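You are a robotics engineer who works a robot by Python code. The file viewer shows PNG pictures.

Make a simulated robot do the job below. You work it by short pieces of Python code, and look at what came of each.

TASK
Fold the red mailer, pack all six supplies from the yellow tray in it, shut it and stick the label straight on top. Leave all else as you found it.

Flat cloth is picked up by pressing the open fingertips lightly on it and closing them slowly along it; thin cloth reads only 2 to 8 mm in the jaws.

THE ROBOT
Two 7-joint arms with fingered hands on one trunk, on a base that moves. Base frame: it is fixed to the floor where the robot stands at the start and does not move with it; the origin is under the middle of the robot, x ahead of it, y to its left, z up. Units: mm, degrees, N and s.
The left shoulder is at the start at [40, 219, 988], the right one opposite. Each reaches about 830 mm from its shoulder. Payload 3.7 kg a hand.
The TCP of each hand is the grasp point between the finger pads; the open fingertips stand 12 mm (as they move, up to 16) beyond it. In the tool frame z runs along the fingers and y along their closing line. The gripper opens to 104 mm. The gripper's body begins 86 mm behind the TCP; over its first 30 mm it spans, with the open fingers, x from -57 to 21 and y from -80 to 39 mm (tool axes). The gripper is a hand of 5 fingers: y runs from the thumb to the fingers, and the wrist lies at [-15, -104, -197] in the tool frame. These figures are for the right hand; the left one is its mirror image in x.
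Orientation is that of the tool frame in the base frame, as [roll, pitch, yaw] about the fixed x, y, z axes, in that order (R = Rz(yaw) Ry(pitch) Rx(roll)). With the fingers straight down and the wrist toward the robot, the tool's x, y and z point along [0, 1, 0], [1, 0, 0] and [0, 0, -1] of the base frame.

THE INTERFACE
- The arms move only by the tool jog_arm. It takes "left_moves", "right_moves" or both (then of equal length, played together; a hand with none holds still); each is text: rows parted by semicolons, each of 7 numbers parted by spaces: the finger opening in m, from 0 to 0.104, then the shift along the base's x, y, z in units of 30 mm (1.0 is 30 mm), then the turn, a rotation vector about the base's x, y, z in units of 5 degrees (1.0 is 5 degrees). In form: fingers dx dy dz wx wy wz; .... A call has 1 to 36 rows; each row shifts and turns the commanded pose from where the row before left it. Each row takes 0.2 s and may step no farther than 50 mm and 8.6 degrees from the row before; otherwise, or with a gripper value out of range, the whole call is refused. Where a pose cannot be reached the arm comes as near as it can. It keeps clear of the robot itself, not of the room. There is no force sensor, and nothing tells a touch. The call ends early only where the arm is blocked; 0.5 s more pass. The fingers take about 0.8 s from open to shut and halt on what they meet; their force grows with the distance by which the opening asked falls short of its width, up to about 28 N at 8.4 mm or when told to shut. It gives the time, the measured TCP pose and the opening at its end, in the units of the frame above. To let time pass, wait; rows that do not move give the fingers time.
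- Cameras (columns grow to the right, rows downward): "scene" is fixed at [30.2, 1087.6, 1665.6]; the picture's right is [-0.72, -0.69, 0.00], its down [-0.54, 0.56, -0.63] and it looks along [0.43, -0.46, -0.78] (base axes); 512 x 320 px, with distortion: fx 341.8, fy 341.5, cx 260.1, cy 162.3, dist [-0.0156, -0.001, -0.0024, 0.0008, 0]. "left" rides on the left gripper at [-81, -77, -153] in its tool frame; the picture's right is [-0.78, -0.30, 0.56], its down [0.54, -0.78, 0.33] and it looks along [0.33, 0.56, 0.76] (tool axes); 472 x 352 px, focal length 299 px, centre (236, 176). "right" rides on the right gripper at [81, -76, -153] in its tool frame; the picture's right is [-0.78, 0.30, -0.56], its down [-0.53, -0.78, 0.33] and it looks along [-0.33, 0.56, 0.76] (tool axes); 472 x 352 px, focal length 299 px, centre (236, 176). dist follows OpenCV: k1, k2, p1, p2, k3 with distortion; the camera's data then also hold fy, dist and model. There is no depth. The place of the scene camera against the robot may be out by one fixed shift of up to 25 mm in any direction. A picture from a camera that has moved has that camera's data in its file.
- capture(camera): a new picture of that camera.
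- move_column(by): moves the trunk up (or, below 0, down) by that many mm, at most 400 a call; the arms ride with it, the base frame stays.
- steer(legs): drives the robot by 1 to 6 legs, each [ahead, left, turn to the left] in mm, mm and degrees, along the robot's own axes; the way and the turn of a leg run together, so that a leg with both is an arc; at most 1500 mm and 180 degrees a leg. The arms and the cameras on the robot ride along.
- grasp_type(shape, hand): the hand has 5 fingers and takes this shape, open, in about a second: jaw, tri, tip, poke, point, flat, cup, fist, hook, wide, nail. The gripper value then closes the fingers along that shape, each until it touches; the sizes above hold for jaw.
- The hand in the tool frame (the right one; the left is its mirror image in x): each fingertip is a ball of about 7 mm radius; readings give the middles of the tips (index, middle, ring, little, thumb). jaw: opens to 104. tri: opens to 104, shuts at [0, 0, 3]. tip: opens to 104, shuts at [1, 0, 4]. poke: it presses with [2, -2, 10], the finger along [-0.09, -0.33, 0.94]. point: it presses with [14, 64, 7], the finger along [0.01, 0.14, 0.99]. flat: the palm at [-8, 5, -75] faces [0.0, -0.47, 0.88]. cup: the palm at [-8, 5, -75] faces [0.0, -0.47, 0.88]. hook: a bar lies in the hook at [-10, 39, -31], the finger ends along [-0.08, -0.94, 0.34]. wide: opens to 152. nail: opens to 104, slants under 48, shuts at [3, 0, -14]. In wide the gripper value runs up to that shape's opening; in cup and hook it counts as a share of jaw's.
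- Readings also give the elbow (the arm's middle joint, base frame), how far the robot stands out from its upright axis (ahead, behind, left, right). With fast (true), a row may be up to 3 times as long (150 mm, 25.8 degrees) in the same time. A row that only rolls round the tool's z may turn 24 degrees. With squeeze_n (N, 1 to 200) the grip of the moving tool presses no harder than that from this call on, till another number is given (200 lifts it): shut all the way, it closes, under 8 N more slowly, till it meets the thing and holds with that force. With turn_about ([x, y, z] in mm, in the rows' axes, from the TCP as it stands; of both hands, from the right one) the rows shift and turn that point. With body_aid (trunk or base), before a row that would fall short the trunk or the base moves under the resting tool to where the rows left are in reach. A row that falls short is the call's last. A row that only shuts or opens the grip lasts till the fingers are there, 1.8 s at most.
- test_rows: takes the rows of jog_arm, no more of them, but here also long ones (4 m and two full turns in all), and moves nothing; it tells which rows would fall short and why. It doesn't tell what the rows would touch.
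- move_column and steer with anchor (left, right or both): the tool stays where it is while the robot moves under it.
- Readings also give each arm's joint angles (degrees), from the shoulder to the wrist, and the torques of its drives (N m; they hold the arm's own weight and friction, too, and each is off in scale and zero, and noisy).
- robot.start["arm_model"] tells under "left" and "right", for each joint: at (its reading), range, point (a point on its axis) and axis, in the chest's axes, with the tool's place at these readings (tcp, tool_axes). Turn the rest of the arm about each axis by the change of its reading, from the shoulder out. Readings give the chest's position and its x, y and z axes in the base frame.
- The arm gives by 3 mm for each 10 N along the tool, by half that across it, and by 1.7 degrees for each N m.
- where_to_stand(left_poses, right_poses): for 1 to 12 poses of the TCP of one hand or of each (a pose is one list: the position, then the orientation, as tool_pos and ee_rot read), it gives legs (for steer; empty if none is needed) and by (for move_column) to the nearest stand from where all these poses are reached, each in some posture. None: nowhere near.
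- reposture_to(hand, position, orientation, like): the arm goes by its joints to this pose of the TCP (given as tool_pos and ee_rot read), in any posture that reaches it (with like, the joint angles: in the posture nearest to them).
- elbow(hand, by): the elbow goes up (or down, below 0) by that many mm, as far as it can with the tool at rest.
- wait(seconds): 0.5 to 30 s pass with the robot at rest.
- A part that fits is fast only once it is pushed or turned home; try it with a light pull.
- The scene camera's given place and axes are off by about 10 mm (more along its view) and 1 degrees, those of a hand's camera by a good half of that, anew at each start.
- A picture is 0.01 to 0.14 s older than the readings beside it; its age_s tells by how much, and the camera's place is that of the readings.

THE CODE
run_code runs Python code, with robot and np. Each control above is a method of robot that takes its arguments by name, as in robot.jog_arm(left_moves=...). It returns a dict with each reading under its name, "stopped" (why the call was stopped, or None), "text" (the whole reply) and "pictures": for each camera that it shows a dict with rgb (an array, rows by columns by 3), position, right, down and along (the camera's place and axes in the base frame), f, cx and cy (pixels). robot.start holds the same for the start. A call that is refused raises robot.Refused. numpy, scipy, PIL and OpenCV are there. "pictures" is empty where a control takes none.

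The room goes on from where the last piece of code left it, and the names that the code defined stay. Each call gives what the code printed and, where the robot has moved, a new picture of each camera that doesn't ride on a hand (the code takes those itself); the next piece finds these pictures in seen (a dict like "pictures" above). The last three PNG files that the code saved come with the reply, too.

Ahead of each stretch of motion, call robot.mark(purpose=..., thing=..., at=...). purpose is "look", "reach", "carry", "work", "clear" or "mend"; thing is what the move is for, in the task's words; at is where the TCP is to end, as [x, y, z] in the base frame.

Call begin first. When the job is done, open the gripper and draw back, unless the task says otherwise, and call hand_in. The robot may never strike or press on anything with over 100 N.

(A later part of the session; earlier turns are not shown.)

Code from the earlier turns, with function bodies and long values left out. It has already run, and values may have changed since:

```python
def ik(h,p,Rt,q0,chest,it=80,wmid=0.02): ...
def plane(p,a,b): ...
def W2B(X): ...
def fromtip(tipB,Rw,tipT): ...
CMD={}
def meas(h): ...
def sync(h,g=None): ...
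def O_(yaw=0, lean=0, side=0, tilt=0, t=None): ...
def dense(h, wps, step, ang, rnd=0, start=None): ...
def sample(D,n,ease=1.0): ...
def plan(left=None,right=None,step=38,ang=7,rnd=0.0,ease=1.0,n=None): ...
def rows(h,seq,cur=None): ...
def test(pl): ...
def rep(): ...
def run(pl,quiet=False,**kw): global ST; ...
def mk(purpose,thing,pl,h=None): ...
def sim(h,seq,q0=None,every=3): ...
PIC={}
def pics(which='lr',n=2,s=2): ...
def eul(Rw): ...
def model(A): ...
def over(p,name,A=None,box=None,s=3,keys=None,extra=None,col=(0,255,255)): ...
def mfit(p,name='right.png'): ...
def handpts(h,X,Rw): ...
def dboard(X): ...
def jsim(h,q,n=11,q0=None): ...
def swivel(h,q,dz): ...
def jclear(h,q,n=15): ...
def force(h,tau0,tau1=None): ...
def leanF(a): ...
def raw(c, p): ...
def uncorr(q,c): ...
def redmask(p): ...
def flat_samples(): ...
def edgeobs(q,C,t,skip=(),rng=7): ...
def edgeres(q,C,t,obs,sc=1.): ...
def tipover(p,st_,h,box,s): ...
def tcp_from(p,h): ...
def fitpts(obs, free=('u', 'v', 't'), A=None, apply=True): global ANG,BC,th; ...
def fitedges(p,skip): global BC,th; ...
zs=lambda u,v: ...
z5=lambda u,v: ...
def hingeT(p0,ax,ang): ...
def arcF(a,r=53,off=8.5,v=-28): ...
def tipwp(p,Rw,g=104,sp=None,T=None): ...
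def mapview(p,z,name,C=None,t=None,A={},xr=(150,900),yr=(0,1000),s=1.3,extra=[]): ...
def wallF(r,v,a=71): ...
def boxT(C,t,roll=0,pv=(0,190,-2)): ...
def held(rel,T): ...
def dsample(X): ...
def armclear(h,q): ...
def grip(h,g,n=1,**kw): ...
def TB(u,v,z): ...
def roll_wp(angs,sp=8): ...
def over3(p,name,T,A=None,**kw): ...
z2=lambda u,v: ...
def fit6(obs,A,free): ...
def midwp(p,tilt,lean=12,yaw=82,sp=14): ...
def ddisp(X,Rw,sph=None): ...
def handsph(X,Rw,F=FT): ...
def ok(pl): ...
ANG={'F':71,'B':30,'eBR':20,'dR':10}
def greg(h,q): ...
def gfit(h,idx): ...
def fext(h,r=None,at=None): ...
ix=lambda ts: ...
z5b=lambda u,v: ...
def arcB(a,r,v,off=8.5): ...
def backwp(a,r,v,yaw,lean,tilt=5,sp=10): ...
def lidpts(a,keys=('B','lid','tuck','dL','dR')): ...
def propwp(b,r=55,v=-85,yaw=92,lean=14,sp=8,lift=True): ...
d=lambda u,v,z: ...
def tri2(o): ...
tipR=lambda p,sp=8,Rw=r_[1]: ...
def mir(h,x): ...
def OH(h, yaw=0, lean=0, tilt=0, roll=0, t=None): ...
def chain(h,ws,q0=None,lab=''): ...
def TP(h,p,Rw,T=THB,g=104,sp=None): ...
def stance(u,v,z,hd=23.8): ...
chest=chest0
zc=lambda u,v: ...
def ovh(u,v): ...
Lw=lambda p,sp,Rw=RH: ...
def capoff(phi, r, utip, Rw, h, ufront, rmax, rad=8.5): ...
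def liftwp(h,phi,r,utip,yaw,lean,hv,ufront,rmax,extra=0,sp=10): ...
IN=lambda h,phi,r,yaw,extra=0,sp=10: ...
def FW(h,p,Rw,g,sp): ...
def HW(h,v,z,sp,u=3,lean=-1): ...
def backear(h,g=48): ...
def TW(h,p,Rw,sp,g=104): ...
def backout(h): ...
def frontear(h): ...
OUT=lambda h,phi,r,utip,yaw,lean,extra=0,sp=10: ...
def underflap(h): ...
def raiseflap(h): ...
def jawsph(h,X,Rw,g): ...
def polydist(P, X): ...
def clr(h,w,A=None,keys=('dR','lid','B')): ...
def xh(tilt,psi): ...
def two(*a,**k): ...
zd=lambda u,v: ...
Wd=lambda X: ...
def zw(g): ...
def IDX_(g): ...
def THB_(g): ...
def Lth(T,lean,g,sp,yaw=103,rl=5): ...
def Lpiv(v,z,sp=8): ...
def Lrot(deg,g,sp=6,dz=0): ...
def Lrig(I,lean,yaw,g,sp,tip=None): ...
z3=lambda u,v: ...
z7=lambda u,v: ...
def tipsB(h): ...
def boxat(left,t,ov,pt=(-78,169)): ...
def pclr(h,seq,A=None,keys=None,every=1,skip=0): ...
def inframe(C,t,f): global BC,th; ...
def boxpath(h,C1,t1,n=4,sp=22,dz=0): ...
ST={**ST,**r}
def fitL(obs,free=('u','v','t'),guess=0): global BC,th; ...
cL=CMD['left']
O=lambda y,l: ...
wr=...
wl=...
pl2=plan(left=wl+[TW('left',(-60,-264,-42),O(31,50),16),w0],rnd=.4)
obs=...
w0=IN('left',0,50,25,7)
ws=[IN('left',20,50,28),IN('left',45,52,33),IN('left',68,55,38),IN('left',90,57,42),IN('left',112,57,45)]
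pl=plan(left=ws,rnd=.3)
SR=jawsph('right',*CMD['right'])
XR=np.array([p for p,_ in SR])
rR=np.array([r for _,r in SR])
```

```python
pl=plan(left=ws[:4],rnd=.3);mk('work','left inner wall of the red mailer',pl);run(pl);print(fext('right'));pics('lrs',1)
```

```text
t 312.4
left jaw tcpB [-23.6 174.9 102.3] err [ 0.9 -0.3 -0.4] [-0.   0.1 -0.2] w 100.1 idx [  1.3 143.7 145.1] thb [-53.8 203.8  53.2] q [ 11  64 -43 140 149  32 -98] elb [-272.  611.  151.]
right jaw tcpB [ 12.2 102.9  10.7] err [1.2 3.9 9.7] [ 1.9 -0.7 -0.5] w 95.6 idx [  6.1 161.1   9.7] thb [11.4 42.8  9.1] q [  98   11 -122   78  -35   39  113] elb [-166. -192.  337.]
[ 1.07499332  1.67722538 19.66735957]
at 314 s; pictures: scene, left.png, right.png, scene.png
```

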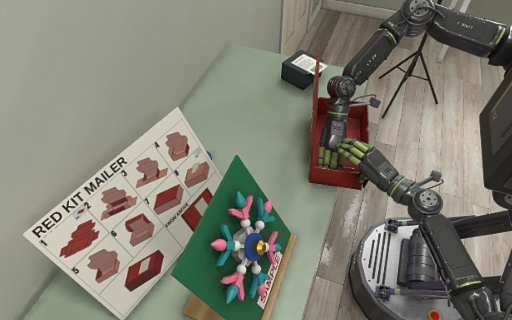

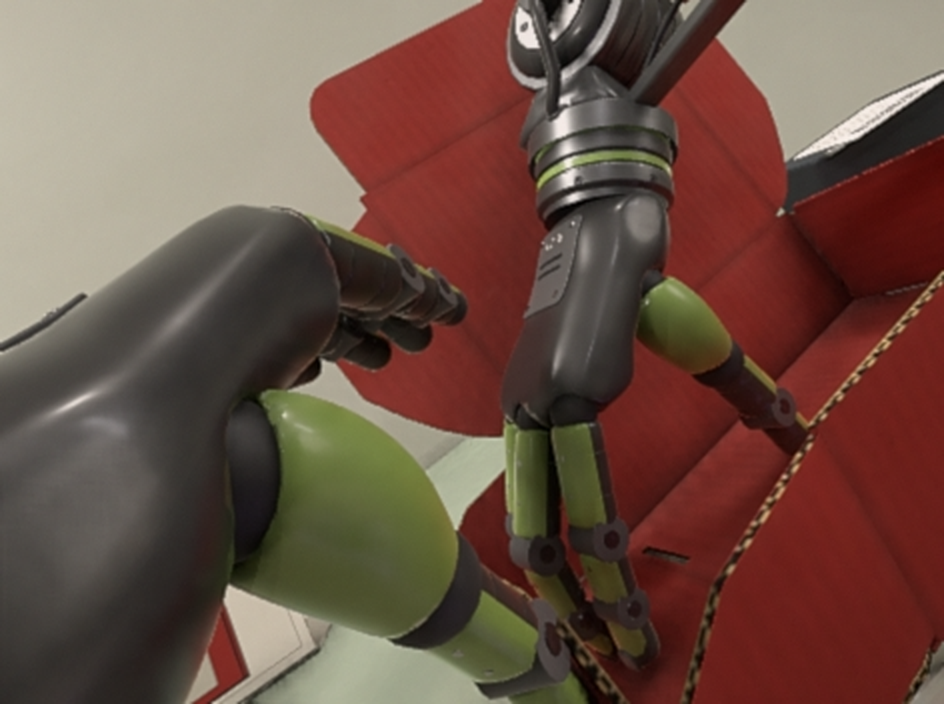

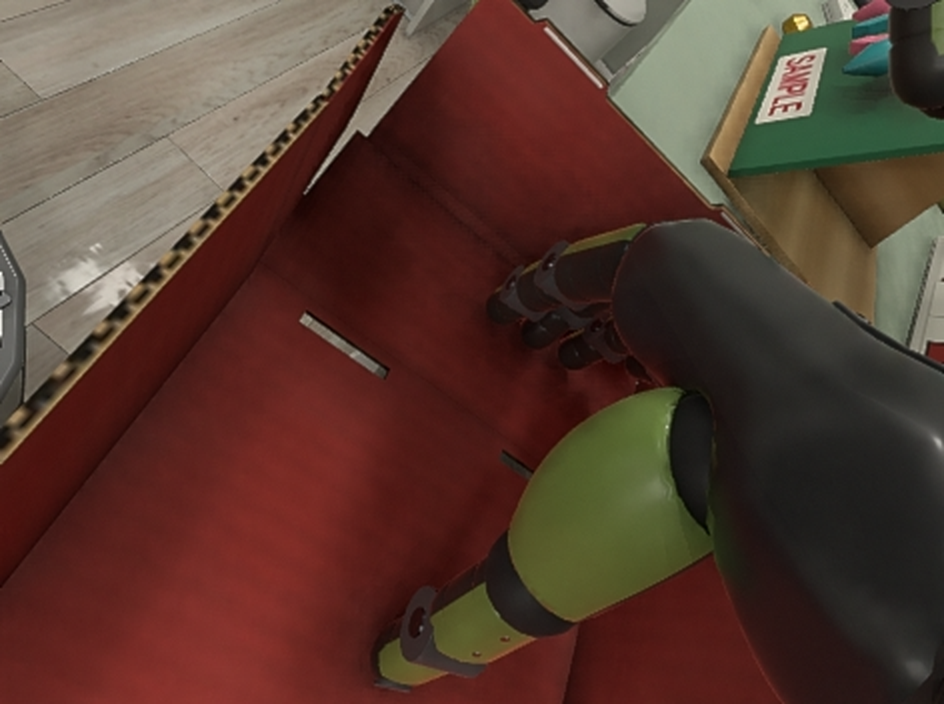

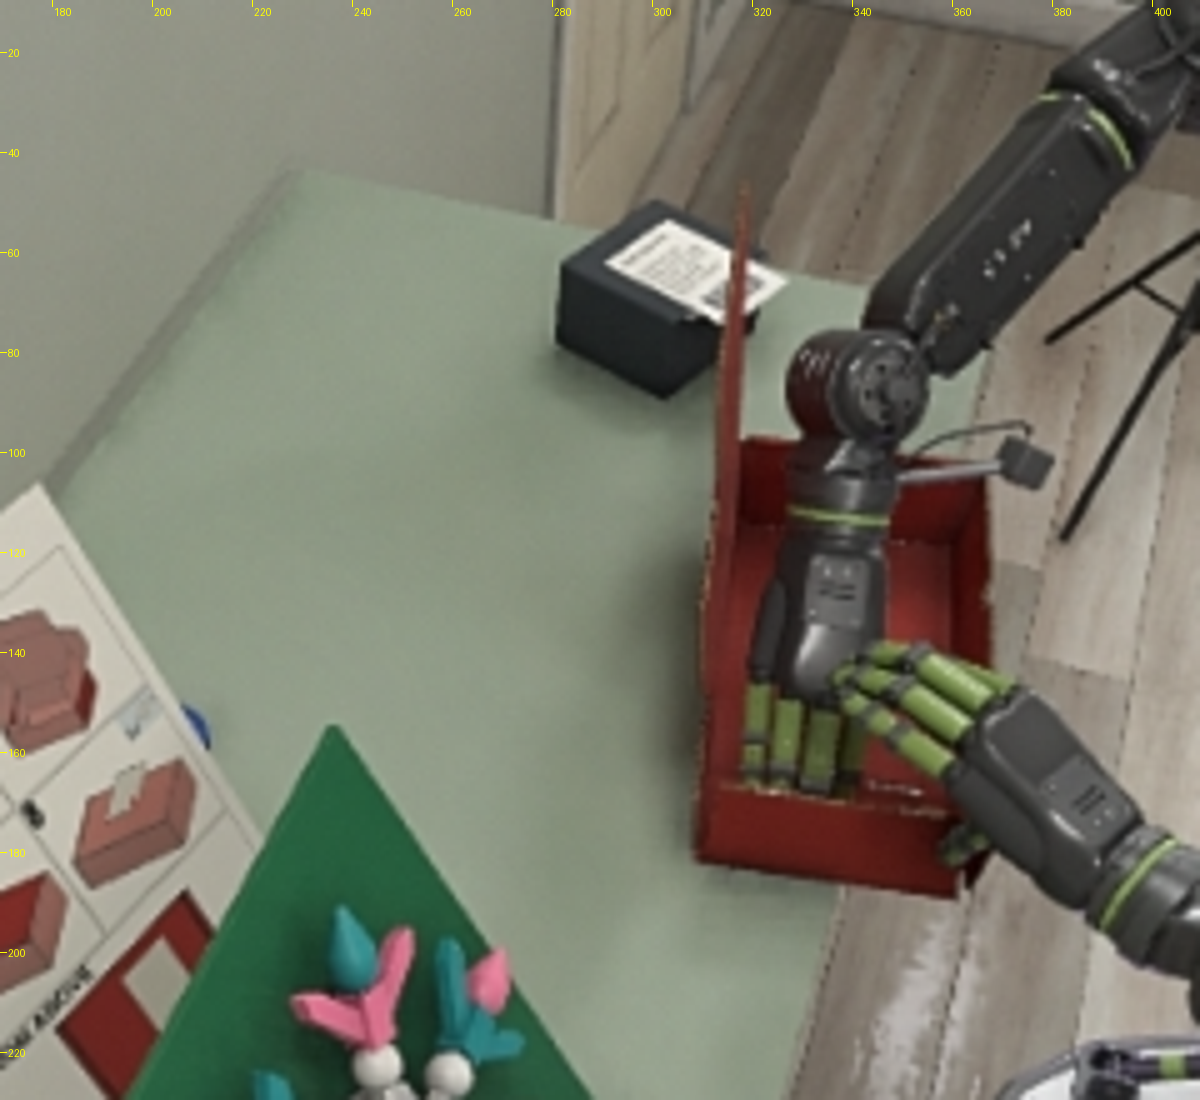

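```python
obs=[(PIC['r'],(-56,111.5,0),z2(303,316)),(PIC['r'],(-25,111.5,0),z2(387,373)),(PIC['r'],(25,111.5,0),z2(502,456)),(PIC['r'],('oL',1),z2(358,131)),(PIC['r'],('iL',4),z2(607,87)),(PIC['r'],('iL',3),z2(546,22)),(PIC['r'],('iL',7),z2(724,206)),(PIC['l'],(-25,111.5,0),z2(686,560)),(PIC['l'],('dR',0),z2(783,208))]
fitpts(obs[:7],free=('u','v','t','iL'),A={**ANG,'sL':55,'iL':30});rep()
def earpt(which,a,r,z,off=9):
    # ball centre that pushes the ear (left side, returned in right-side coordinates)
    s=1 if which=='B' else -1;hu=s*(78+z*np.tan(np.radians(90-ANG[which])));a=np.radians(a)
    e=np.array([-s*np.sin(a),np.cos(a)]);n=np.array([s*np.cos(a),np.sin(a)]);p=np.array([hu,113.5])+r*e+off*n;return (p[0],-p[1],z)
Arest={'sL':35,'iL':18}
def cl(h,w,A,keys):
    S=jawsph(h,w[0],w[1],w[2]);X=np.array([W2B(p) for p,_ in S]);r_=np.array([r for _,r in S]);M=model({**ANG,**A})
    return {k:round((polydist(M[k],X)-r_-1.5).min()) for k in keys}
for yaw,lean,tilt,g in[(4,3,0,48),(20,0,0,48),(35,0,0,48),(35,10,0,40),(50,10,0,40),(50,20,0,30),(4,3,15,48),(20,0,15,48),(20,5,20,40),(10,5,25,48)]:
    w=FW('left',earpt('B',0,59,42,14),OH('left',yaw,lean,tilt),g,10);q,e,ps=ik('left',w[0],w[1],[60,40,-70,105,20,-60,70],chest())
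    print(yaw,lean,tilt,g,cl('left',w,Arest,['dL','lid','iL','oL','eBL']),q.round(),round(e),armclear('left',q))
```

```text
{'u': np.float64(-4.7), 'v': np.float64(2.7), 't': np.float64(-3.1), 'iL': np.float64(32.4)} res [ 1.2  0.1 -0.4  0.4 -0.8 -0.4  0.2  0.2 -0.6 -0.7  0.9  0.9 -2.6  0. ]
pose [368.9 344.6 853.6] 32.83
left jaw tcpB [-28.1 171.  102.3] err [ 0.9 -0.3 -0.4] [-0.   0.1 -0.2] w 100.1 idx [ -1.6 141.1 145.1] thb [-59.8 198.2  53.2] q [ 11  64 -43 140 149  32 -98] elb [-300.  593.  151.]
right jaw tcpB [ 11.5 101.   10.7] err [1.  4.  9.7] [ 1.9 -0.6 -0.5] w 95.6 idx [  2.3 158.8   9.7] thb [13.9 41.   9.1] q [  98   11 -122   78  -35   39  113] elb [-150. -203.  337.]
4 3 0 48 {'dL': -4, 'lid': 47, 'iL': 20, 'oL': 30, 'eBL': 7} [ 72.  43. -81. 115.  38. -82.  77.] 0 262
20 0 0 48 {'dL': -3, 'lid': 49, 'iL': 8, 'oL': 34, 'eBL': 7} [ 69.  48. -75. 112.  47. -71.  55.] 0 244
35 0 0 48 {'dL': -1, 'lid': 52, 'iL': -3, 'oL': 37, 'eBL': 7} [ 67.  50. -72. 108.  57. -63.  33.] 0 219
35 10 0 40 {'dL': 6, 'lid': 53, 'iL': -4, 'oL': 29, 'eBL': 7} [ 60.  54. -68. 113.  46. -53.  37.] 0 223
50 10 0 40 {'dL': 8, 'lid': 51, 'iL': -9, 'oL': 34, 'eBL': 7} [ 62.  56. -69. 106.  68. -45.   9.] 0 183
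50 20 0 30 {'dL': 16, 'lid': 53, 'iL': -8, 'oL': 24, 'eBL': 6} [ 59.  59. -72. 108.  63. -29.  11.] 0 184
4 3 15 48 {'dL': 13, 'lid': 63, 'iL': 19, 'oL': 28, 'eBL': 7} [ 59.  50. -67. 116.  39. -69.  75.] 0 250
20 0 15 48 {'dL': 14, 'lid': 62, 'iL': 7, 'oL': 33, 'eBL': 7} [ 62.  53. -67. 109.  58. -59.  50.] 0 208
20 5 20 40 {'dL': 21, 'lid': 63, 'iL': 6, 'oL': 27, 'eBL': 7} [ 56.  55. -64. 110.  57. -50.  50.] 0 200
10 5 25 48 {'dL': 27, 'lid': 63, 'iL': 12, 'oL': 25, 'eBL': 7} [ 51.  56. -61. 114.  46. -51.  66.] 0 219
at 314 s; pictures: none, as the robot has not moved
```

```python
def hh(wl_,wr_):
    SR=jawsph('right',*wr_[:3]);XR=np.array([p for p,_ in SR]);rR=np.array([r for _,r in SR])
    return round(min((np.linalg.norm(XR-p,axis=1)-rR-r).min() for p,r in jawsph('left',*wl_[:3])))
O3=lambda y,l,t=0:OH('left',y,l,t)
def backL():
    P=[(0,17,8,5,20),(22,9,8,5,18),(47,9,8,5,15),(72,9,8,5,12),(97,9,10,5,9),(120,9,12,6,6),(136,9,12,6,4),(146,9,12,6,3)]
    return [(a,FW('left',earpt('B',a,55,41,off),O3(y,l,t),48,14 if a<130 else 10)) for a,off,y,l,t in P]
def frontL():
    P=[(0,18,52,24,84),(20,9,44,28,84),(45,9,36,32,80),(70,9,28,36,76),(95,9,20,38,74),(120,9,14,36,74),(136,9,11,33,74),(146,9,10,32,74)]
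    return [(a,TW('left',earpt('F',a,56,36+a/35,off),O3(y,l),14 if a<130 else 10,g)) for a,off,y,l,g in P]
HR=HW('right',33,3,5,u=6)
q=[60,45,-70,110,30,-60,70]
for a,w in backL():
    q,e,ps=ik('left',w[0],w[1],q,chest());print('B',a,cl('left',w,{**Arest,'eBL':a},['dL','lid','iL','eBL','eFL','F','B']),hh(w,HR),q.round(),round(e))
for a,w in frontL():
    q,e,ps=ik('left',w[0],w[1],q,chest());print('F',a,cl('left',w,{**Arest,'eBL':95,'eFL':a},['dL','lid','iL','eBL','eFL','F','B']),hh(w,HR),q.round(),round(e))
```

```text
B 0 {'dL': 17, 'lid': 60, 'iL': 16, 'eBL': 10, 'eFL': 97, 'F': 123, 'B': 49} 137 [ 54.  52. -63. 115.  41. -59.  70.] 0
B 22 {'dL': 27, 'lid': 57, 'iL': -3, 'eBL': 2, 'eFL': 69, 'F': 99, 'B': 45} 129 [ 52.  53. -63. 122.  37. -64.  73.] 0
B 47 {'dL': 30, 'lid': 52, 'iL': 4, 'eBL': 2, 'eFL': 47, 'F': 75, 'B': 44} 115 [ 54.  51. -66. 126.  34. -71.  77.] 0
B 72 {'dL': 33, 'lid': 45, 'iL': 20, 'eBL': 2, 'eFL': 30, 'F': 50, 'B': 40} 93 [ 59.  47. -72. 128.  31. -78.  82.] 0
B 97 {'dL': 29, 'lid': 35, 'iL': 41, 'eBL': 1, 'eFL': 25, 'F': 31, 'B': 31} 70 [ 64.  42. -78. 127.  31. -81.  84.] 0
B 120 {'dL': 23, 'lid': 23, 'iL': 61, 'eBL': -1, 'eFL': 27, 'F': 26, 'B': 23} 48 [ 68.  37. -82. 124.  31. -83.  84.] 0
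B 136 {'dL': 18, 'lid': 15, 'iL': 73, 'eBL': -2, 'eFL': 35, 'F': 33, 'B': 15} 38 [ 72.  34. -85. 121.  32. -84.  85.] 0
B 146 {'dL': 13, 'lid': 9, 'iL': 80, 'eBL': -4, 'eFL': 42, 'F': 39, 'B': 9} 34 [ 73.  32. -87. 118.  32. -84.  85.] 0
F 0 {'dL': 90, 'lid': 92, 'iL': 36, 'eBL': 29, 'eFL': 10, 'F': 24, 'B': 91} 77 [ 51.  62. -75. 141.  20. -43.  52.] 0
F 20 {'dL': 61, 'lid': 67, 'iL': 29, 'eBL': 16, 'eFL': 2, 'F': 45, 'B': 65} 75 [ 40.  59. -64. 139.  12. -47.  55.] 0
F 45 {'dL': 43, 'lid': 50, 'iL': 37, 'eBL': 14, 'eFL': 1, 'F': 43, 'B': 48} 75 [ 32.  53. -57. 137.   2. -54.  58.] 0
F 70 {'dL': 31, 'lid': 37, 'iL': 52, 'eBL': 12, 'eFL': 1, 'F': 27, 'B': 38} 74 [ 25.  42. -52. 135.  -9. -61.  56.] 0
F 95 {'dL': 27, 'lid': 30, 'iL': 73, 'eBL': 14, 'eFL': 0, 'F': 10, 'B': 33} 66 [ 18.  27. -47. 133. -20. -68.  49.] 0
F 120 {'dL': 29, 'lid': 29, 'iL': 96, 'eBL': 15, 'eFL': -6, 'F': 6, 'B': 33} 51 [ 14.  13. -44. 129. -28. -74.  41.] 0
F 136 {'dL': 37, 'lid': 34, 'iL': 109, 'eBL': 16, 'eFL': -9, 'F': 2, 'B': 36} 41 [ 14.   7. -45. 128. -32. -79.  38.] 0
F 146 {'dL': 44, 'lid': 40, 'iL': 116, 'eBL': 19, 'eFL': -9, 'F': -1, 'B': 41} 38 [ 13.   4. -46. 127. -34. -81.  38.] 0
at 314 s; pictures: none, as the robot has not moved
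```

```python
def backL():
    P=[(0,17,8,2,20,44),(22,9,6,-2,16,46),(47,9,6,0,13,45),(72,9,8,3,11,43),(97,9,10,5,9,42),(120,9,12,6,6,42),(136,9,12,6,5,42),(145,9,12,6,5,42)]
    return [(a,FW('left',earpt('B',a,55,z,off),O3(y,l,t),48,14 if a<130 else 10)) for a,off,y,l,t,z in P]
def frontL():
    P=[(0,18,52,24,84,38),(20,9,44,28,84,38),(45,9,36,31,80,39),(70,9,27,32,74,41),(95,9,17,29,70,44),(120,9,8,24,68,46),(136,9,3,21,68,46),(145,9,0,20,68,46)]
    return [(a,TW('left',earpt('F',a,56,z,off),O3(y,l),14 if a<130 else 10,g)) for a,off,y,l,g,z in P]
q=[60,45,-70,110,30,-60,70]
for a,w in backL():
    q,e,ps=ik('left',w[0],w[1],q,chest());print('B',a,cl('left',w,{**Arest,'eBL':a},['dL','lid','iL','eBL','eFL','F','B']),hh(w,HR),q.round(),round(e))
for a,w in frontL():
    q,e,ps=ik('left',w[0],w[1],q,chest());print('F',a,cl('left',w,{**Arest,'eBL':95,'eFL':a},['dL','lid','iL','eBL','eFL','F','B']),hh(w,HR),q.round(),round(e))
ws=[IN('left',108,57,45)]
back=[IN('left',80,57,42,3,14),IN('left',52,58,40,6,16),TW('left',(-62,-268,58),O3(44,44),22),TW('left',(-40,-275,120),O3(40,32),30,80)]
pl=plan(left=ws,rnd=0);test(pl);pl=plan(left=ws+back,rnd=.3);test(pl);sim('left',pl['left'])
```

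```text
B 0 {'dL': 15, 'lid': 60, 'iL': 20, 'eBL': 10, 'eFL': 101, 'F': 125, 'B': 49} 137 [ 57.  52. -65. 114.  46. -61.  69.] 0
B 22 {'dL': 18, 'lid': 56, 'iL': -1, 'eBL': 2, 'eFL': 77, 'F': 100, 'B': 45} 130 [ 62.  51. -69. 118.  47. -70.  75.] 0
B 47 {'dL': 26, 'lid': 50, 'iL': 7, 'eBL': 2, 'eFL': 54, 'F': 76, 'B': 44} 115 [ 65.  50. -74. 124.  41. -75.  81.] 0
B 72 {'dL': 31, 'lid': 43, 'iL': 22, 'eBL': 2, 'eFL': 34, 'F': 51, 'B': 39} 94 [ 64.  47. -77. 127.  35. -78.  83.] 0
B 97 {'dL': 29, 'lid': 35, 'iL': 42, 'eBL': 1, 'eFL': 25, 'F': 31, 'B': 31} 70 [ 66.  42. -79. 127.  32. -81.  85.] 0
B 120 {'dL': 23, 'lid': 23, 'iL': 62, 'eBL': -1, 'eFL': 27, 'F': 27, 'B': 23} 49 [ 69.  37. -83. 124.  31. -83.  84.] 0
B 136 {'dL': 18, 'lid': 15, 'iL': 73, 'eBL': -2, 'eFL': 35, 'F': 33, 'B': 15} 38 [ 71.  34. -84. 121.  32. -83.  85.] 0
B 145 {'dL': 14, 'lid': 10, 'iL': 79, 'eBL': -3, 'eFL': 42, 'F': 39, 'B': 10} 34 [ 71.  33. -85. 119.  32. -83.  85.] 0
F 0 {'dL': 90, 'lid': 93, 'iL': 37, 'eBL': 30, 'eFL': 10, 'F': 25, 'B': 92} 78 [ 50.  62. -74. 141.  21. -43.  52.] 0
F 20 {'dL': 61, 'lid': 67, 'iL': 30, 'eBL': 18, 'eFL': 2, 'F': 45, 'B': 66} 76 [ 40.  59. -63. 139.  13. -47.  55.] 0
F 45 {'dL': 42, 'lid': 49, 'iL': 38, 'eBL': 14, 'eFL': 1, 'F': 43, 'B': 48} 75 [ 33.  52. -57. 137.   4. -55.  57.] 0
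F 70 {'dL': 29, 'lid': 35, 'iL': 54, 'eBL': 9, 'eFL': 1, 'F': 28, 'B': 35} 72 [ 29.  41. -53. 135.  -4. -67.  55.] 0
F 95 {'dL': 22, 'lid': 25, 'iL': 75, 'eBL': 5, 'eFL': 0, 'F': 18, 'B': 26} 64 [ 25.  24. -47. 132. -11. -81.  47.] 0
F 120 {'dL': 26, 'lid': 26, 'iL': 98, 'eBL': 3, 'eFL': -5, 'F': 19, 'B': 26} 49 [ 18.   4. -40. 127. -24. -90.  34.] 0
F 136 {'dL': 33, 'lid': 32, 'iL': 104, 'eBL': 0, 'eFL': -6, 'F': 16, 'B': 32} 42 [ 18.  -3. -40. 123. -31. -94.  33.] 0
F 145 {'dL': 39, 'lid': 37, 'iL': 105, 'eBL': 0, 'eFL': -5, 'F': 13, 'B': 37} 39 [ 17.  -6. -41. 122. -35. -96.  34.] 0
TEST 3 every row is in reach
left fingertips at the last pose, as now bent (base frame): [[300.0, 449.0, 998.0], [304.0, 465.0, 998.0], [305.0, 481.0, 1001.0], [293.0, 500.0, 1011.0], [221.0, 472.0, 907.0]]
TEST 11 every row is in reach
left fingertips at the last pose, as now bent (base frame): [[274.0, 538.0, 1028.0], [278.0, 555.0, 1028.0], [278.0, 571.0, 1032.0], [268.0, 589.0, 1046.0], [169.0, 558.0, 967.0]]
   0 [ 27  68 -61 139 141  35 -86] e0 elb [-272.  598.  187.] wr [-184.  320.  150.]
   3 [ 43  74 -79 137 131  34 -70] e0 elb [-263.  607.  225.] wr [-175.  338.  147.]
   6 [ 36  79 -76 136 120  33 -60] e0 elb [-288.  620.  241.] wr [-180.  369.  134.]
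   9 [  57   89  -73  142  164   23 -108] e68 elb [-312.  633.  293.] wr [-163.  385.  241.]
   10 [  68   89  -75  144  164   32 -122] e156 elb [-311.  633.  297.] wr [-165.  379.  275.]
at 316 s; pictures: scene
```

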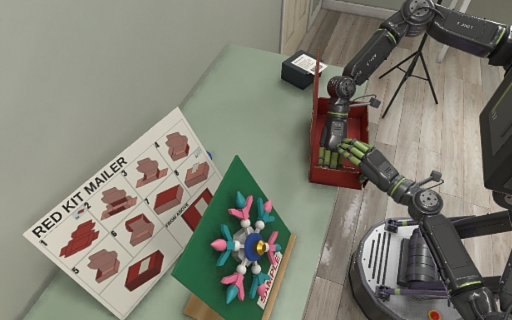

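```python
pl=plan(left=ws);mk('work','left inner wall of the red mailer',pl);run(pl,quiet=True)
back=[IN('left',80,57,43,3,14),IN('left',50,58,44,7,16),TW('left',(-60,-276,56),O3(50,45),22),TW('left',(-38,-284,112),O3(56,36),28,80)]
pl=plan(left=back,rnd=.3);ok(pl);mk('clear','left inner wall of the red mailer',pl);run(pl);pics('lrs',1)
app=[FW('left',(70,-205,128),O3(22,12,18),52,34),FW('left',(103,-192,84),O3(9,3,21),48,24)]
def longtest(h,ws_):
    seq=[(w[0],w[1],w[2]) for w in ws_];r=robot.test_rows(**{h+'_moves':rows(h,seq)});print(r['text'][:420])
longtest('left',app+[w for a,w in backL()])
```

```text
t 320.9
left jaw tcpB [-15.9 255.3 140.4] err [ 1.2  2.3 -1.8] [-0.4 -0.1 -0.1] w 80.3 idx [  1.7 218.4 165.5] thb [-36.6 285.9 110.1] q [-34  90  20 130 126  -9 -47] elb [-317.  636.  296.]
right jaw tcpB [  9.1 101.4  10.1] err [-1.5  4.4  9.1] [ 1.9 -0.7 -0.3] w 95.5 idx [ -0.3 159.2   9.1] thb [11.3 41.3  6.9] q [  98   11 -122   78  -35   39  113] elb [-150. -203.  337.]
every row is in reach
left fingertips at the last pose, as now bent (base frame): [[380.0, 437.0, 895.0], [374.0, 453.0, 894.0], [368.0, 469.0, 897.0], [361.0, 484.0, 910.0], [289.0, 409.0, 886.0]]
at 323 s; pictures: scene, left.png, right.png, scene.png
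```

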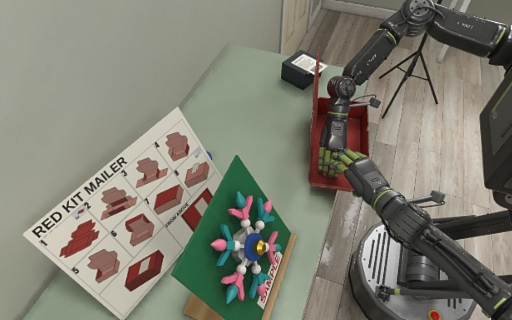

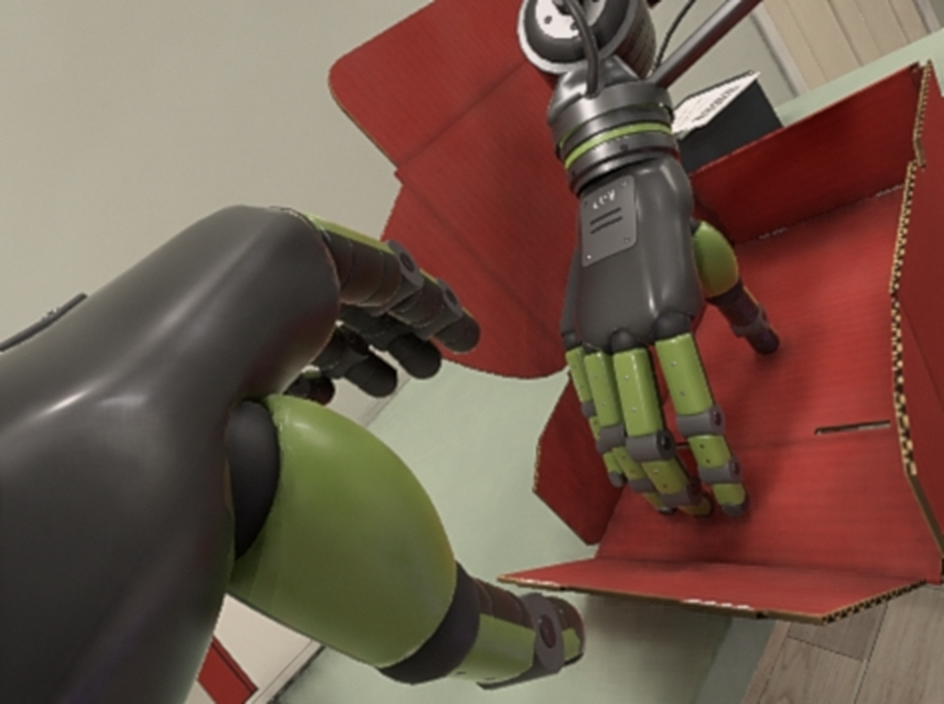

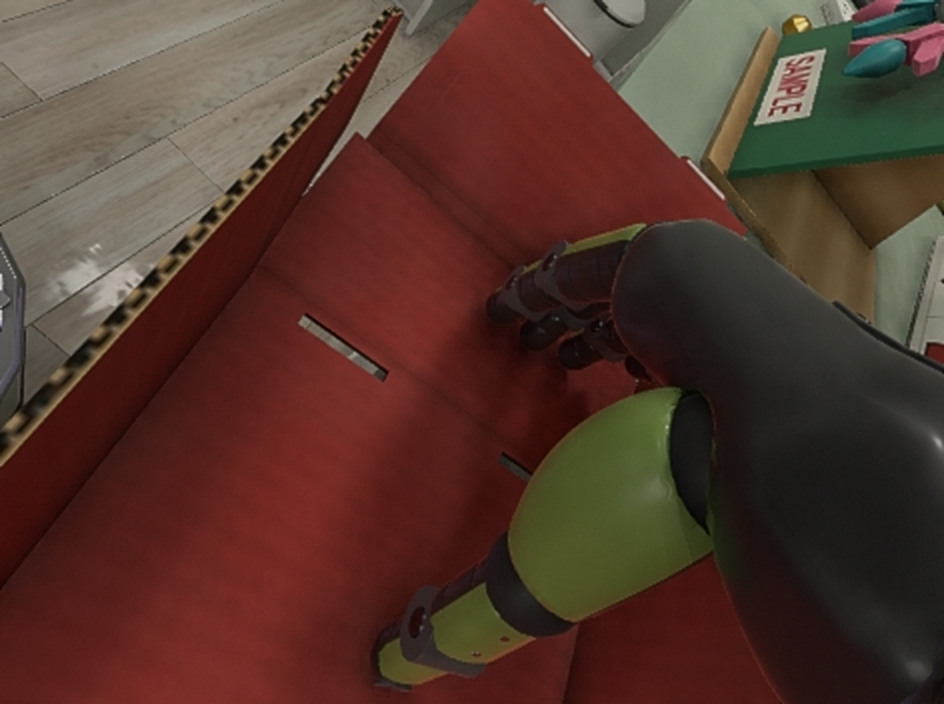

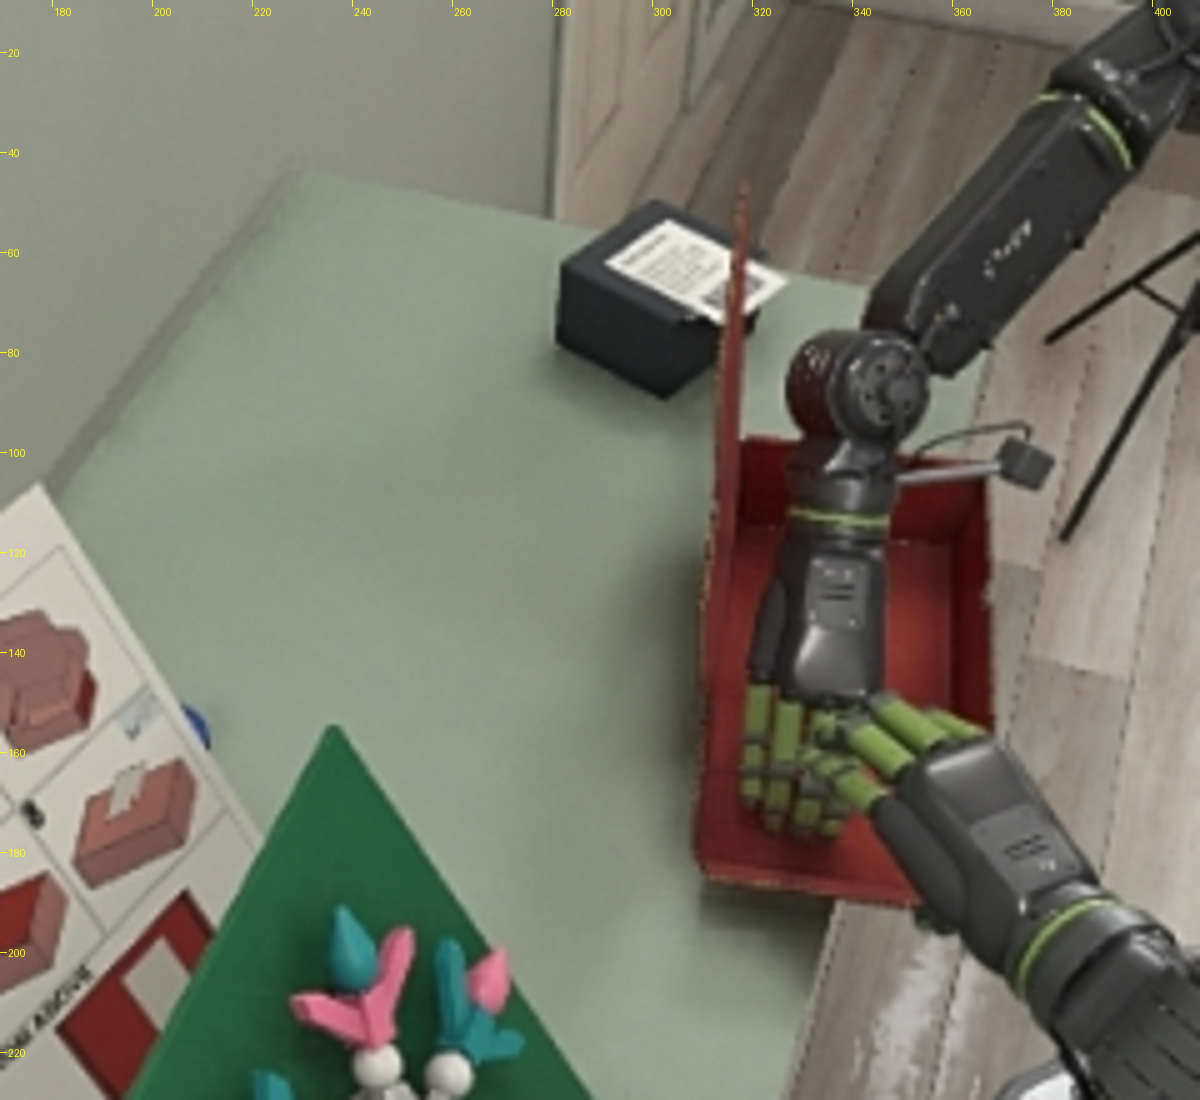

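```python
obs=[(PIC['r'],(-56,111.5,0),z2(302,318)),(PIC['r'],(-25,111.5,0),z2(386,376)),(PIC['r'],(25,111.5,0),z2(501,458)),(PIC['r'],('oL',1),z2(358,133)),(PIC['r'],('iL',4),z2(590,58)),(PIC['r'],('iL',7),z2(686,158)),(PIC['l'],(-25,111.5,0),z2(815,432)),(PIC['l'],(-56,111.5,0),z2(890,425)),(PIC['l'],('iL',10),z2(500,578)),(PIC['l'],('eBL',3),z2(534,488)),(PIC['l'],('eBL',2),z2(587,545))]
fitpts(obs,free=('u','v','t','iL','B','eBL'),A={**ANG,'sL':35,'iL':18})
Arest={'sL':35,'iL':ANG['iL']}
wr=[HW('right',-99,20,10,u=9),HW('right',-70,24,30,u=8),HW('right',15,22,30,u=6),HW('right',33,12,14,u=6),HW('right',33,-2,5,u=6)]
app=[FW('left',(70,-208,128),O3(22,12,18),52,30),FW('left',(103,-196,88),O3(9,2,21),48,22)]
pl=plan(left=app,right=wr,rnd=.4);pclr('left',pl['left']);pclr('right',pl['right']);print([hh(a,b) for a,b in zip(pl['left'],pl['right'])]);ok(pl)
mk('reach','left back ear of the red mailer',pl,'left');run(pl);print(fext('right'));pics('lrs',1)
```

```text
{'u': np.float64(0.8), 'v': np.float64(0.4), 't': np.float64(0.3), 'iL': np.float64(12.2), 'B': np.float64(88.0), 'eBL': np.float64(-5.0)} res [ 1.6  0.1  0.1 -0.3 -0.2 -1.  -0.5 -0.3  0.2  0.5 -0.6  1.   0.9 -0.8
 -0.4 -1.1  0.2 -0.2  0.2  1.  -0.1  0. ]
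pose [369.3 345.4 853.6] 33.18
left 12 {'eBL': (32, 11), 'iL': (31, 11), 'dL': (31, 8)}
right 12 {'base': (-9, 10), 'B': (11, 0), 'lid': (11, 0), 'tuck': (18, 0), 'eBL': (11, 0), 'oL': (-8, 0), 'iL': (26, 0), 'dL': (10, 0), 'eFR': (7, 11), 'eBR': (5, 11), 'oR': (9, 11), 'iR': (6, 11), 'dR': (19, 11), 'tab': (-9, 11)}
[107, 97, 97, 112, 130, 150, 169, 181, 183, 179, 176, 173]
t 328.4
left jaw tcpB [ 74.8 207.   88.5] err [ 1.4 -0.6  0.5] [-0.2 -0.1  0. ] w 48.6 idx [103.9 194.9  88.9] thb [ 42.6 211.1  84.3] q [-58 130  40 115  55 -28  94] elb [-159.  527.  402.]
right jaw tcpB [  3.7 -30.5   8.9] err [-2.3  2.5 10.9] [ 1.7 -0.5  0. ] w 95.0 idx [-2.9 27.7  7.8] thb [  3.4 -91.    6.9] q [  99   29 -123   84  -36   44  104] elb [-197. -291.  335.]
[-1.98852185 -0.58143804 19.34821571]
at 330 s; pictures: scene, left.png, right.png, scene.png
```

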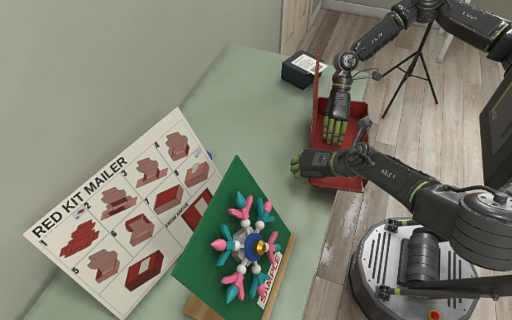

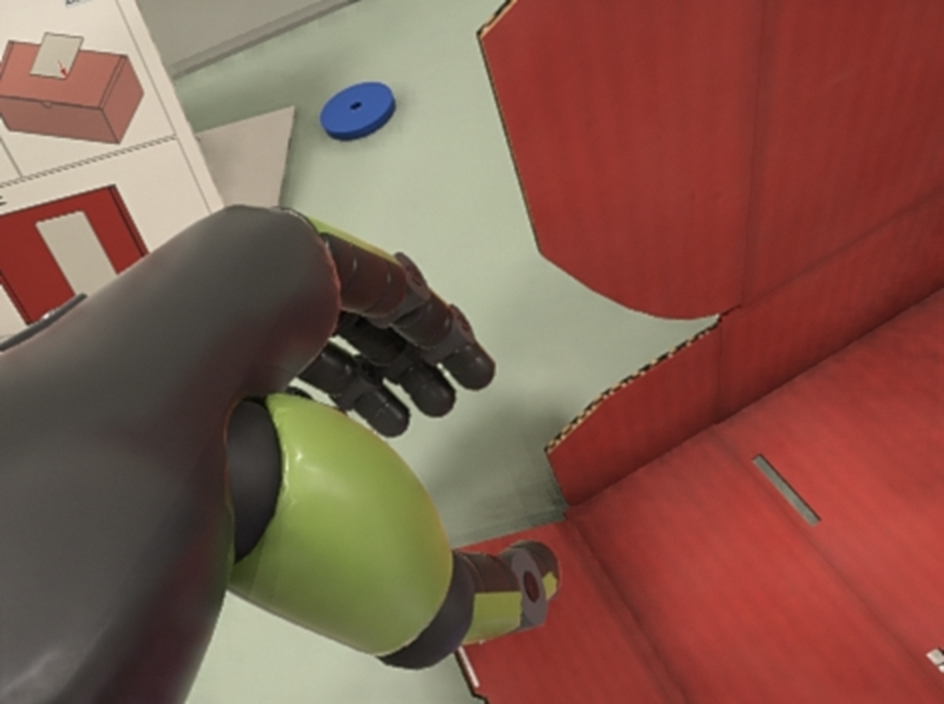

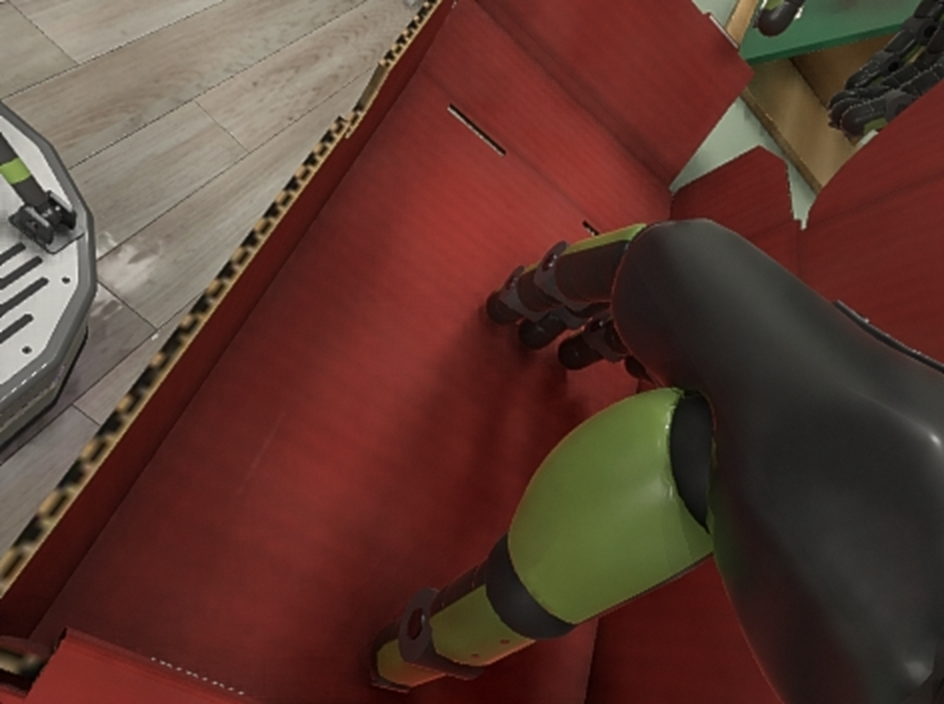

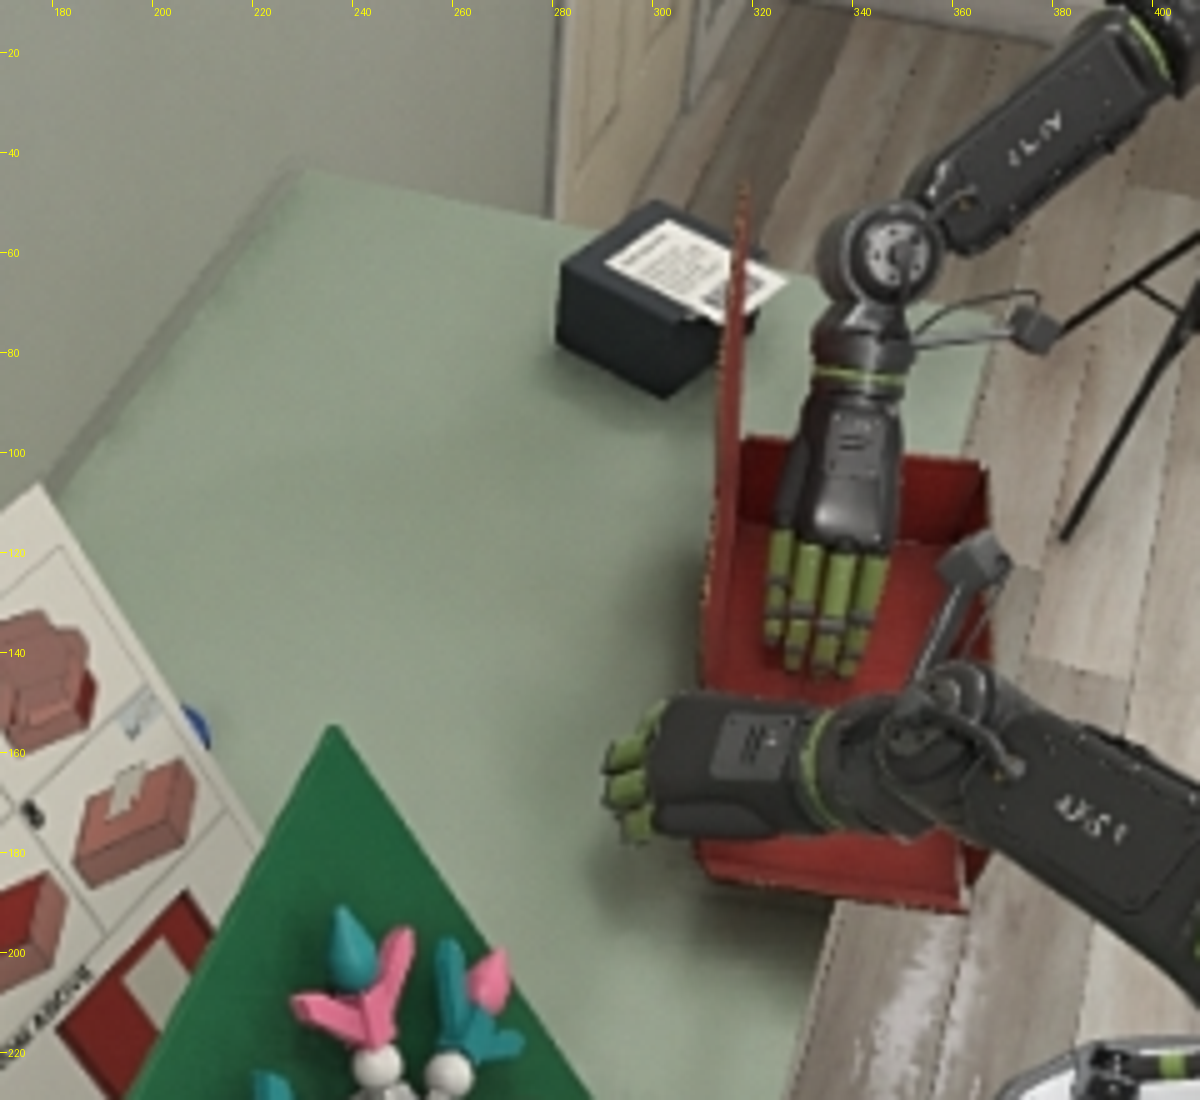

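```python
obs=[(PIC['r'],(-56,111.5,0),z2(449,106)),(PIC['r'],(-25,111.5,0),z2(505,154)),(PIC['r'],('iL',10),z2(754,71)),(PIC['r'],('eBL',3),z2(761,146)),(PIC['l'],(25,111.5,0),z2(815,521)),(PIC['l'],(56,111.5,0),z2(758,458)),(PIC['l'],('eBL',3),z2(549,452)),(PIC['l'],('eBL',2),z2(570,506)),(PIC['l'],('eBL',5),z2(721,321)),(PIC['l'],('dL',4),z2(539,251)),(PIC['l'],('dL',5),z2(483,37))]
fitpts(obs,free=('u','v','t','iL','B','eBL','lid'))
def longtest(h,ws_):
    seq=[(w[0],w[1],w[2]) for w in ws_];r=robot.test_rows(**{h+'_moves':rows(h,seq)});print(r['text'][:r['text'].find('fingertips')])
bl=[w for a,w in backL()]
bo=[FW('left',earpt('B',122,55,50,10),O3(12,6,6),48,16),FW('left',earpt('B',92,55,72,12),O3(14,8,6),50,20),FW('left',(0,-150,108),O3(24,16,3),62,28)]
fa=[TW('left',(-88,-176,98),O3(46,22),30,80),TW('left',(-104,-172,66),O3(52,24),22,84)]
fl=[w for a,w in frontL()]
longtest('left',bl+bo+fa+fl+underflap('left')+raiseflap('left'))
pl=plan(left=bl,right=[HW('right',33,-5,1.5,u=6)],rnd=.3);pclr('left',pl['left'],keys=['dL','lid','iL','eFL','F','B']);ok(pl)
pl['right']=pl['right'][-1:]*len(pl['right'])
mk('work','left back ear of the red mailer',pl,'left');run(pl);print(fext('right'));pics('lrs',1)
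```

```text
{'u': np.float64(0.3), 'v': np.float64(0.2), 't': np.float64(-0.3), 'iL': np.float64(11.4), 'B': np.float64(82.6), 'eBL': np.float64(-0.1), 'lid': np.float64(1.0)} res [ 2.8  0.8  1.6  0.6  0.1  4.1  0.9  1.1  1.1  1.3  0.3  0.3 -0.6  0.1
  0.9  0.9  0.3  0.3  1.3 -0.4 -1.2  1.4]
pose [369.5 345.7 853.6] 32.92
left hand would fall short: row 5, 6, 7, 8, 9, 17, 18, 19, 20, 21, 22, 23, 24, 25, 26, 27, 28, 29, 30, 31 (row 5: joint 1, 2 at its end (1 is at the shoulder); short by 13.0 mm and 2.0 degrees; another posture of the arm reaches the last pose; with body_aid the robot looks for a place from which the rows are in reach)
left 
left 16 {'dL': (13, 4), 'lid': (10, 15), 'iL': (7, 6), 'eFL': (27, 11), 'F': (28, 12), 'B': (10, 15), 'tab': (30, 13)}
Traceback (most recent call last):
  File "code170", line 10, in <module>
    pl=plan(left=bl,right=[HW('right',33,-5,1.5,u=6)],rnd=.3);pclr('left',pl['left'],keys=['dL','lid','iL','eFL','F','B']);ok(pl)
                                                                                                                           ~~^^^^
  File "code51", line 8, in ok
    r=robot.test_rows(**{h+'_moves':rows(h,s[:36]) for h,s in pl.items()});assert 'every row' in r['text'],r['text'][:600]
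                                                                                  ^^^^^^^^^^^^^^^^^^^^^^^^
AssertionError: left hand would fall short: row 11, 12, 13, 14, 15 (row 11: joint 1, 2 at its end (1 is at the shoulder); short by 4.0 mm and 1.0 degrees; another posture of the arm reaches the last pose; with body_aid the robot looks for a place from which the rows are in reach)
left fingertips at the last pose, as now bent (base frame): [[367.0, 433.0, 894.0], [361.0, 449.0, 893.0], [356.0, 465.0, 895.0], [351.0, 480.0, 906.0], [306.0, 416.0, 888.0]]
right fingertips at the last pose, as now bent (base frame): [[353.0, 366.0, 846.0], [367.0, 377.0, 844.0], [381.0, 386.0, 848.0], [395.0, 393.0, 867.0], [422.
at 333 s; pictures: scene
```

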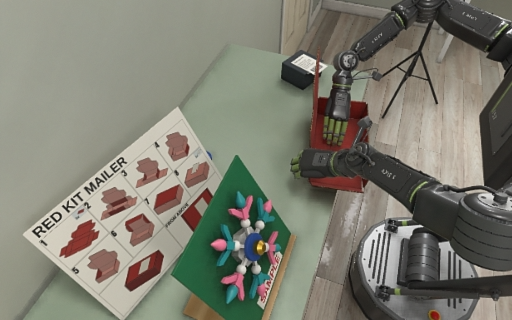

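```python
def backL(k=1):
    P=[(0,17,8,2,20,44),(22,9,8,-1,18,47),(47,9,10,1,18,46),(72,9,15,4,18,45),(97,9,20,7,20,44),(120,9,25,9,22,44),(136,9,27,10,23,44),(145,9,28,10,24,44)]
    return [(a,FW('left',earpt('B',a,55,z,off),O3(y,l,t),48,14 if a<130 else 10)) for a,off,y,l,t,z in P]
q=ST['left_joint angles']
for a,w in backL():
    q,e,ps=ik('left',w[0],w[1],q,chest());print('B',a,cl('left',w,{**Arest,'eBL':a},['dL','lid','iL','eBL','eFL','F','B','base']),hh(w,HR),q.round(),round(e))
bl=[w for a,w in backL()]
bo=[FW('left',earpt('B',122,55,52,10),O3(27,9,22),48,16),FW('left',earpt('B',92,55,76,12),O3(30,12,18),50,20),FW('left',(0,-170,112),O3(42,20,8),62,28)]
fa=[TW('left',(-75,-230,98),O3(60,30),30,80),TW('left',(-104,-185,70),O3(54,25),22,84)]
longtest('left',bl);longtest('left',bl+bo+fa+fl+underflap('left')+raiseflap('left'))
```

```text
B 0 {'dL': 15, 'lid': 59, 'iL': 22, 'eBL': 10, 'eFL': 102, 'F': 126, 'B': 49, 'base': 63} 138 [-63. 139.  37. 113.  38. -28. 116.] 0
B 22 {'dL': 19, 'lid': 56, 'iL': 5, 'eBL': 2, 'eFL': 79, 'F': 102, 'B': 45, 'base': 60} 131 [-60. 139.  38. 118.  44. -33. 112.] 0
B 47 {'dL': 26, 'lid': 52, 'iL': 10, 'eBL': 2, 'eFL': 57, 'F': 80, 'B': 44, 'base': 52} 116 [-61. 138.  38. 123.  36. -36. 118.] 0
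B 72 {'dL': 30, 'lid': 45, 'iL': 23, 'eBL': 2, 'eFL': 40, 'F': 61, 'B': 40, 'base': 41} 95 [-63. 138.  39. 126.  27. -37. 121.] 0
B 97 {'dL': 26, 'lid': 33, 'iL': 40, 'eBL': 1, 'eFL': 32, 'F': 47, 'B': 28, 'base': 31} 71 [-66. 139.  40. 125.  18. -34. 125.] 0
B 120 {'dL': 18, 'lid': 18, 'iL': 56, 'eBL': 0, 'eFL': 38, 'F': 46, 'B': 17, 'base': 24} 50 [-66. 141.  39. 121.   9. -28. 131.] 11
B 136 {'dL': 11, 'lid': 9, 'iL': 66, 'eBL': -5, 'eFL': 46, 'F': 49, 'B': 7, 'base': 22} 40 [-66. 143.  40. 118.   5. -25. 134.] 21
B 145 {'dL': 3, 'lid': 3, 'iL': 68, 'eBL': -10, 'eFL': 53, 'F': 55, 'B': 0, 'base': 22} 36 [-66. 144.  40. 116.   4. -22. 135.] 30
every row is in reach
left 
left hand would fall short: row 17, 18, 19, 20, 21, 22, 23, 24, 25, 26, 27, 28, 29, 30, 31 (row 17: joint 1, 2 at its end (1 is at the shoulder); short by 16.0 mm and 7.0 degrees; another posture of the arm reaches the last pose; with body_aid the robot looks for a place from which the rows are in reach)
left
at 335 s; pictures: scene
```

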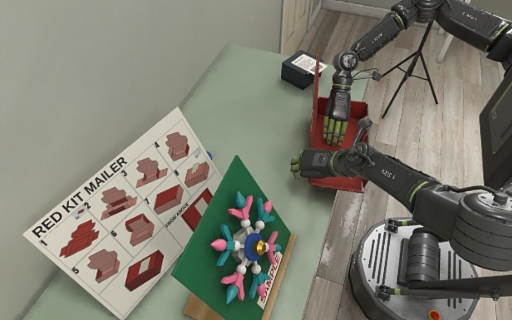

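```python
def effang(w,which):
    S=jawsph('left',w[0],w[1],w[2]);X=np.array([W2B(p) for p,_ in S]);r_=np.array([r for _,r in S])-1
    for a in range(60,175,2):
        if a>=effang.a0 and (polydist(model({**ANG,'e'+which+'L':a})['e'+which+'L'],X)-r_-1.5).min()>0: return a
def backL():
    P=[(0,17,8,2,20,44),(22,9,8,-1,18,47),(47,9,10,1,18,46),(72,9,14,4,19,45),(97,9,18,7,21,44),(118,9,20,9,23,44),(131,9,21,10,24,44),(140,9,21,10,25,44)]
    return [(a,FW('left',earpt('B',a,56,z,off),O3(y,l,t),48,14 if a<130 else 10)) for a,off,y,l,t,z in P]
for a,w in backL()[4:]:
    effang.a0=a-2;print('B',a,effang(w,'B'),cl('left',w,{**Arest,'eBL':a},['dL','lid','B','base']),hh(w,HR))
for a,w in frontL()[4:]:
    effang.a0=a-2;print('F',a,effang(w,'F'))
bl=[w for a,w in backL()];pl=plan(left=bl,rnd=.3);test(pl)
```

```text
B 97 96 {'dL': 27, 'lid': 34, 'B': 30, 'base': 30} 71
B 118 118 {'dL': 21, 'lid': 22, 'B': 20, 'base': 23} 51
B 131 130 {'dL': 15, 'lid': 15, 'B': 14, 'base': 22} 41
B 140 146 {'dL': 12, 'lid': 9, 'B': 8, 'base': 21} 37
F 95 96
F 120 126
F 136 144
F 145 154
TEST 16 every row is in reach
left fingertips at the last pose, as now bent (base frame): [[362.0, 433.0, 896.0], [360.0, 448.0, 889.0], [358.0, 465.0, 886.0], [355.0, 483.0, 891.0], [300.0, 426.0, 884.0]]
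at 337 s; pictures: scene
```

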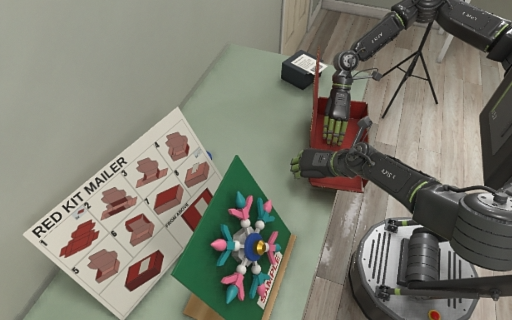

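```python
pl['right']=[HW('right',33,-5,1.5,u=6)[:3]]*len(pl['left'])
mk('work','left back ear of the red mailer',pl,'left');run(pl);print(fext('right'));pics('lrs',1)
```

```text
t 341.2
left jaw tcpB [11.4 99.8 40. ] err [-3.3  6.   0.8] [ 0.4 -0.1 -0. ] w 47.8 idx [36.9 82.  45. ] thb [-18.5 110.2  31.5] q [-66 146  37 121   2 -32 145] elb [-111.  447.  394.]
right jaw tcpB [  4.  -29.4   9.2] err [-2.   3.6 14.2] [ 2.3 -0.5  0.7] w 92.1 idx [-3.3 28.7  8.7] thb [  5.1 -86.3   5.7] q [  99   29 -123   83  -35   45  103] elb [-193. -290.  334.]
[-4.94646871  0.85643873 25.52247262]
at 343 s; pictures: scene, left.png, right.png, scene.png
```

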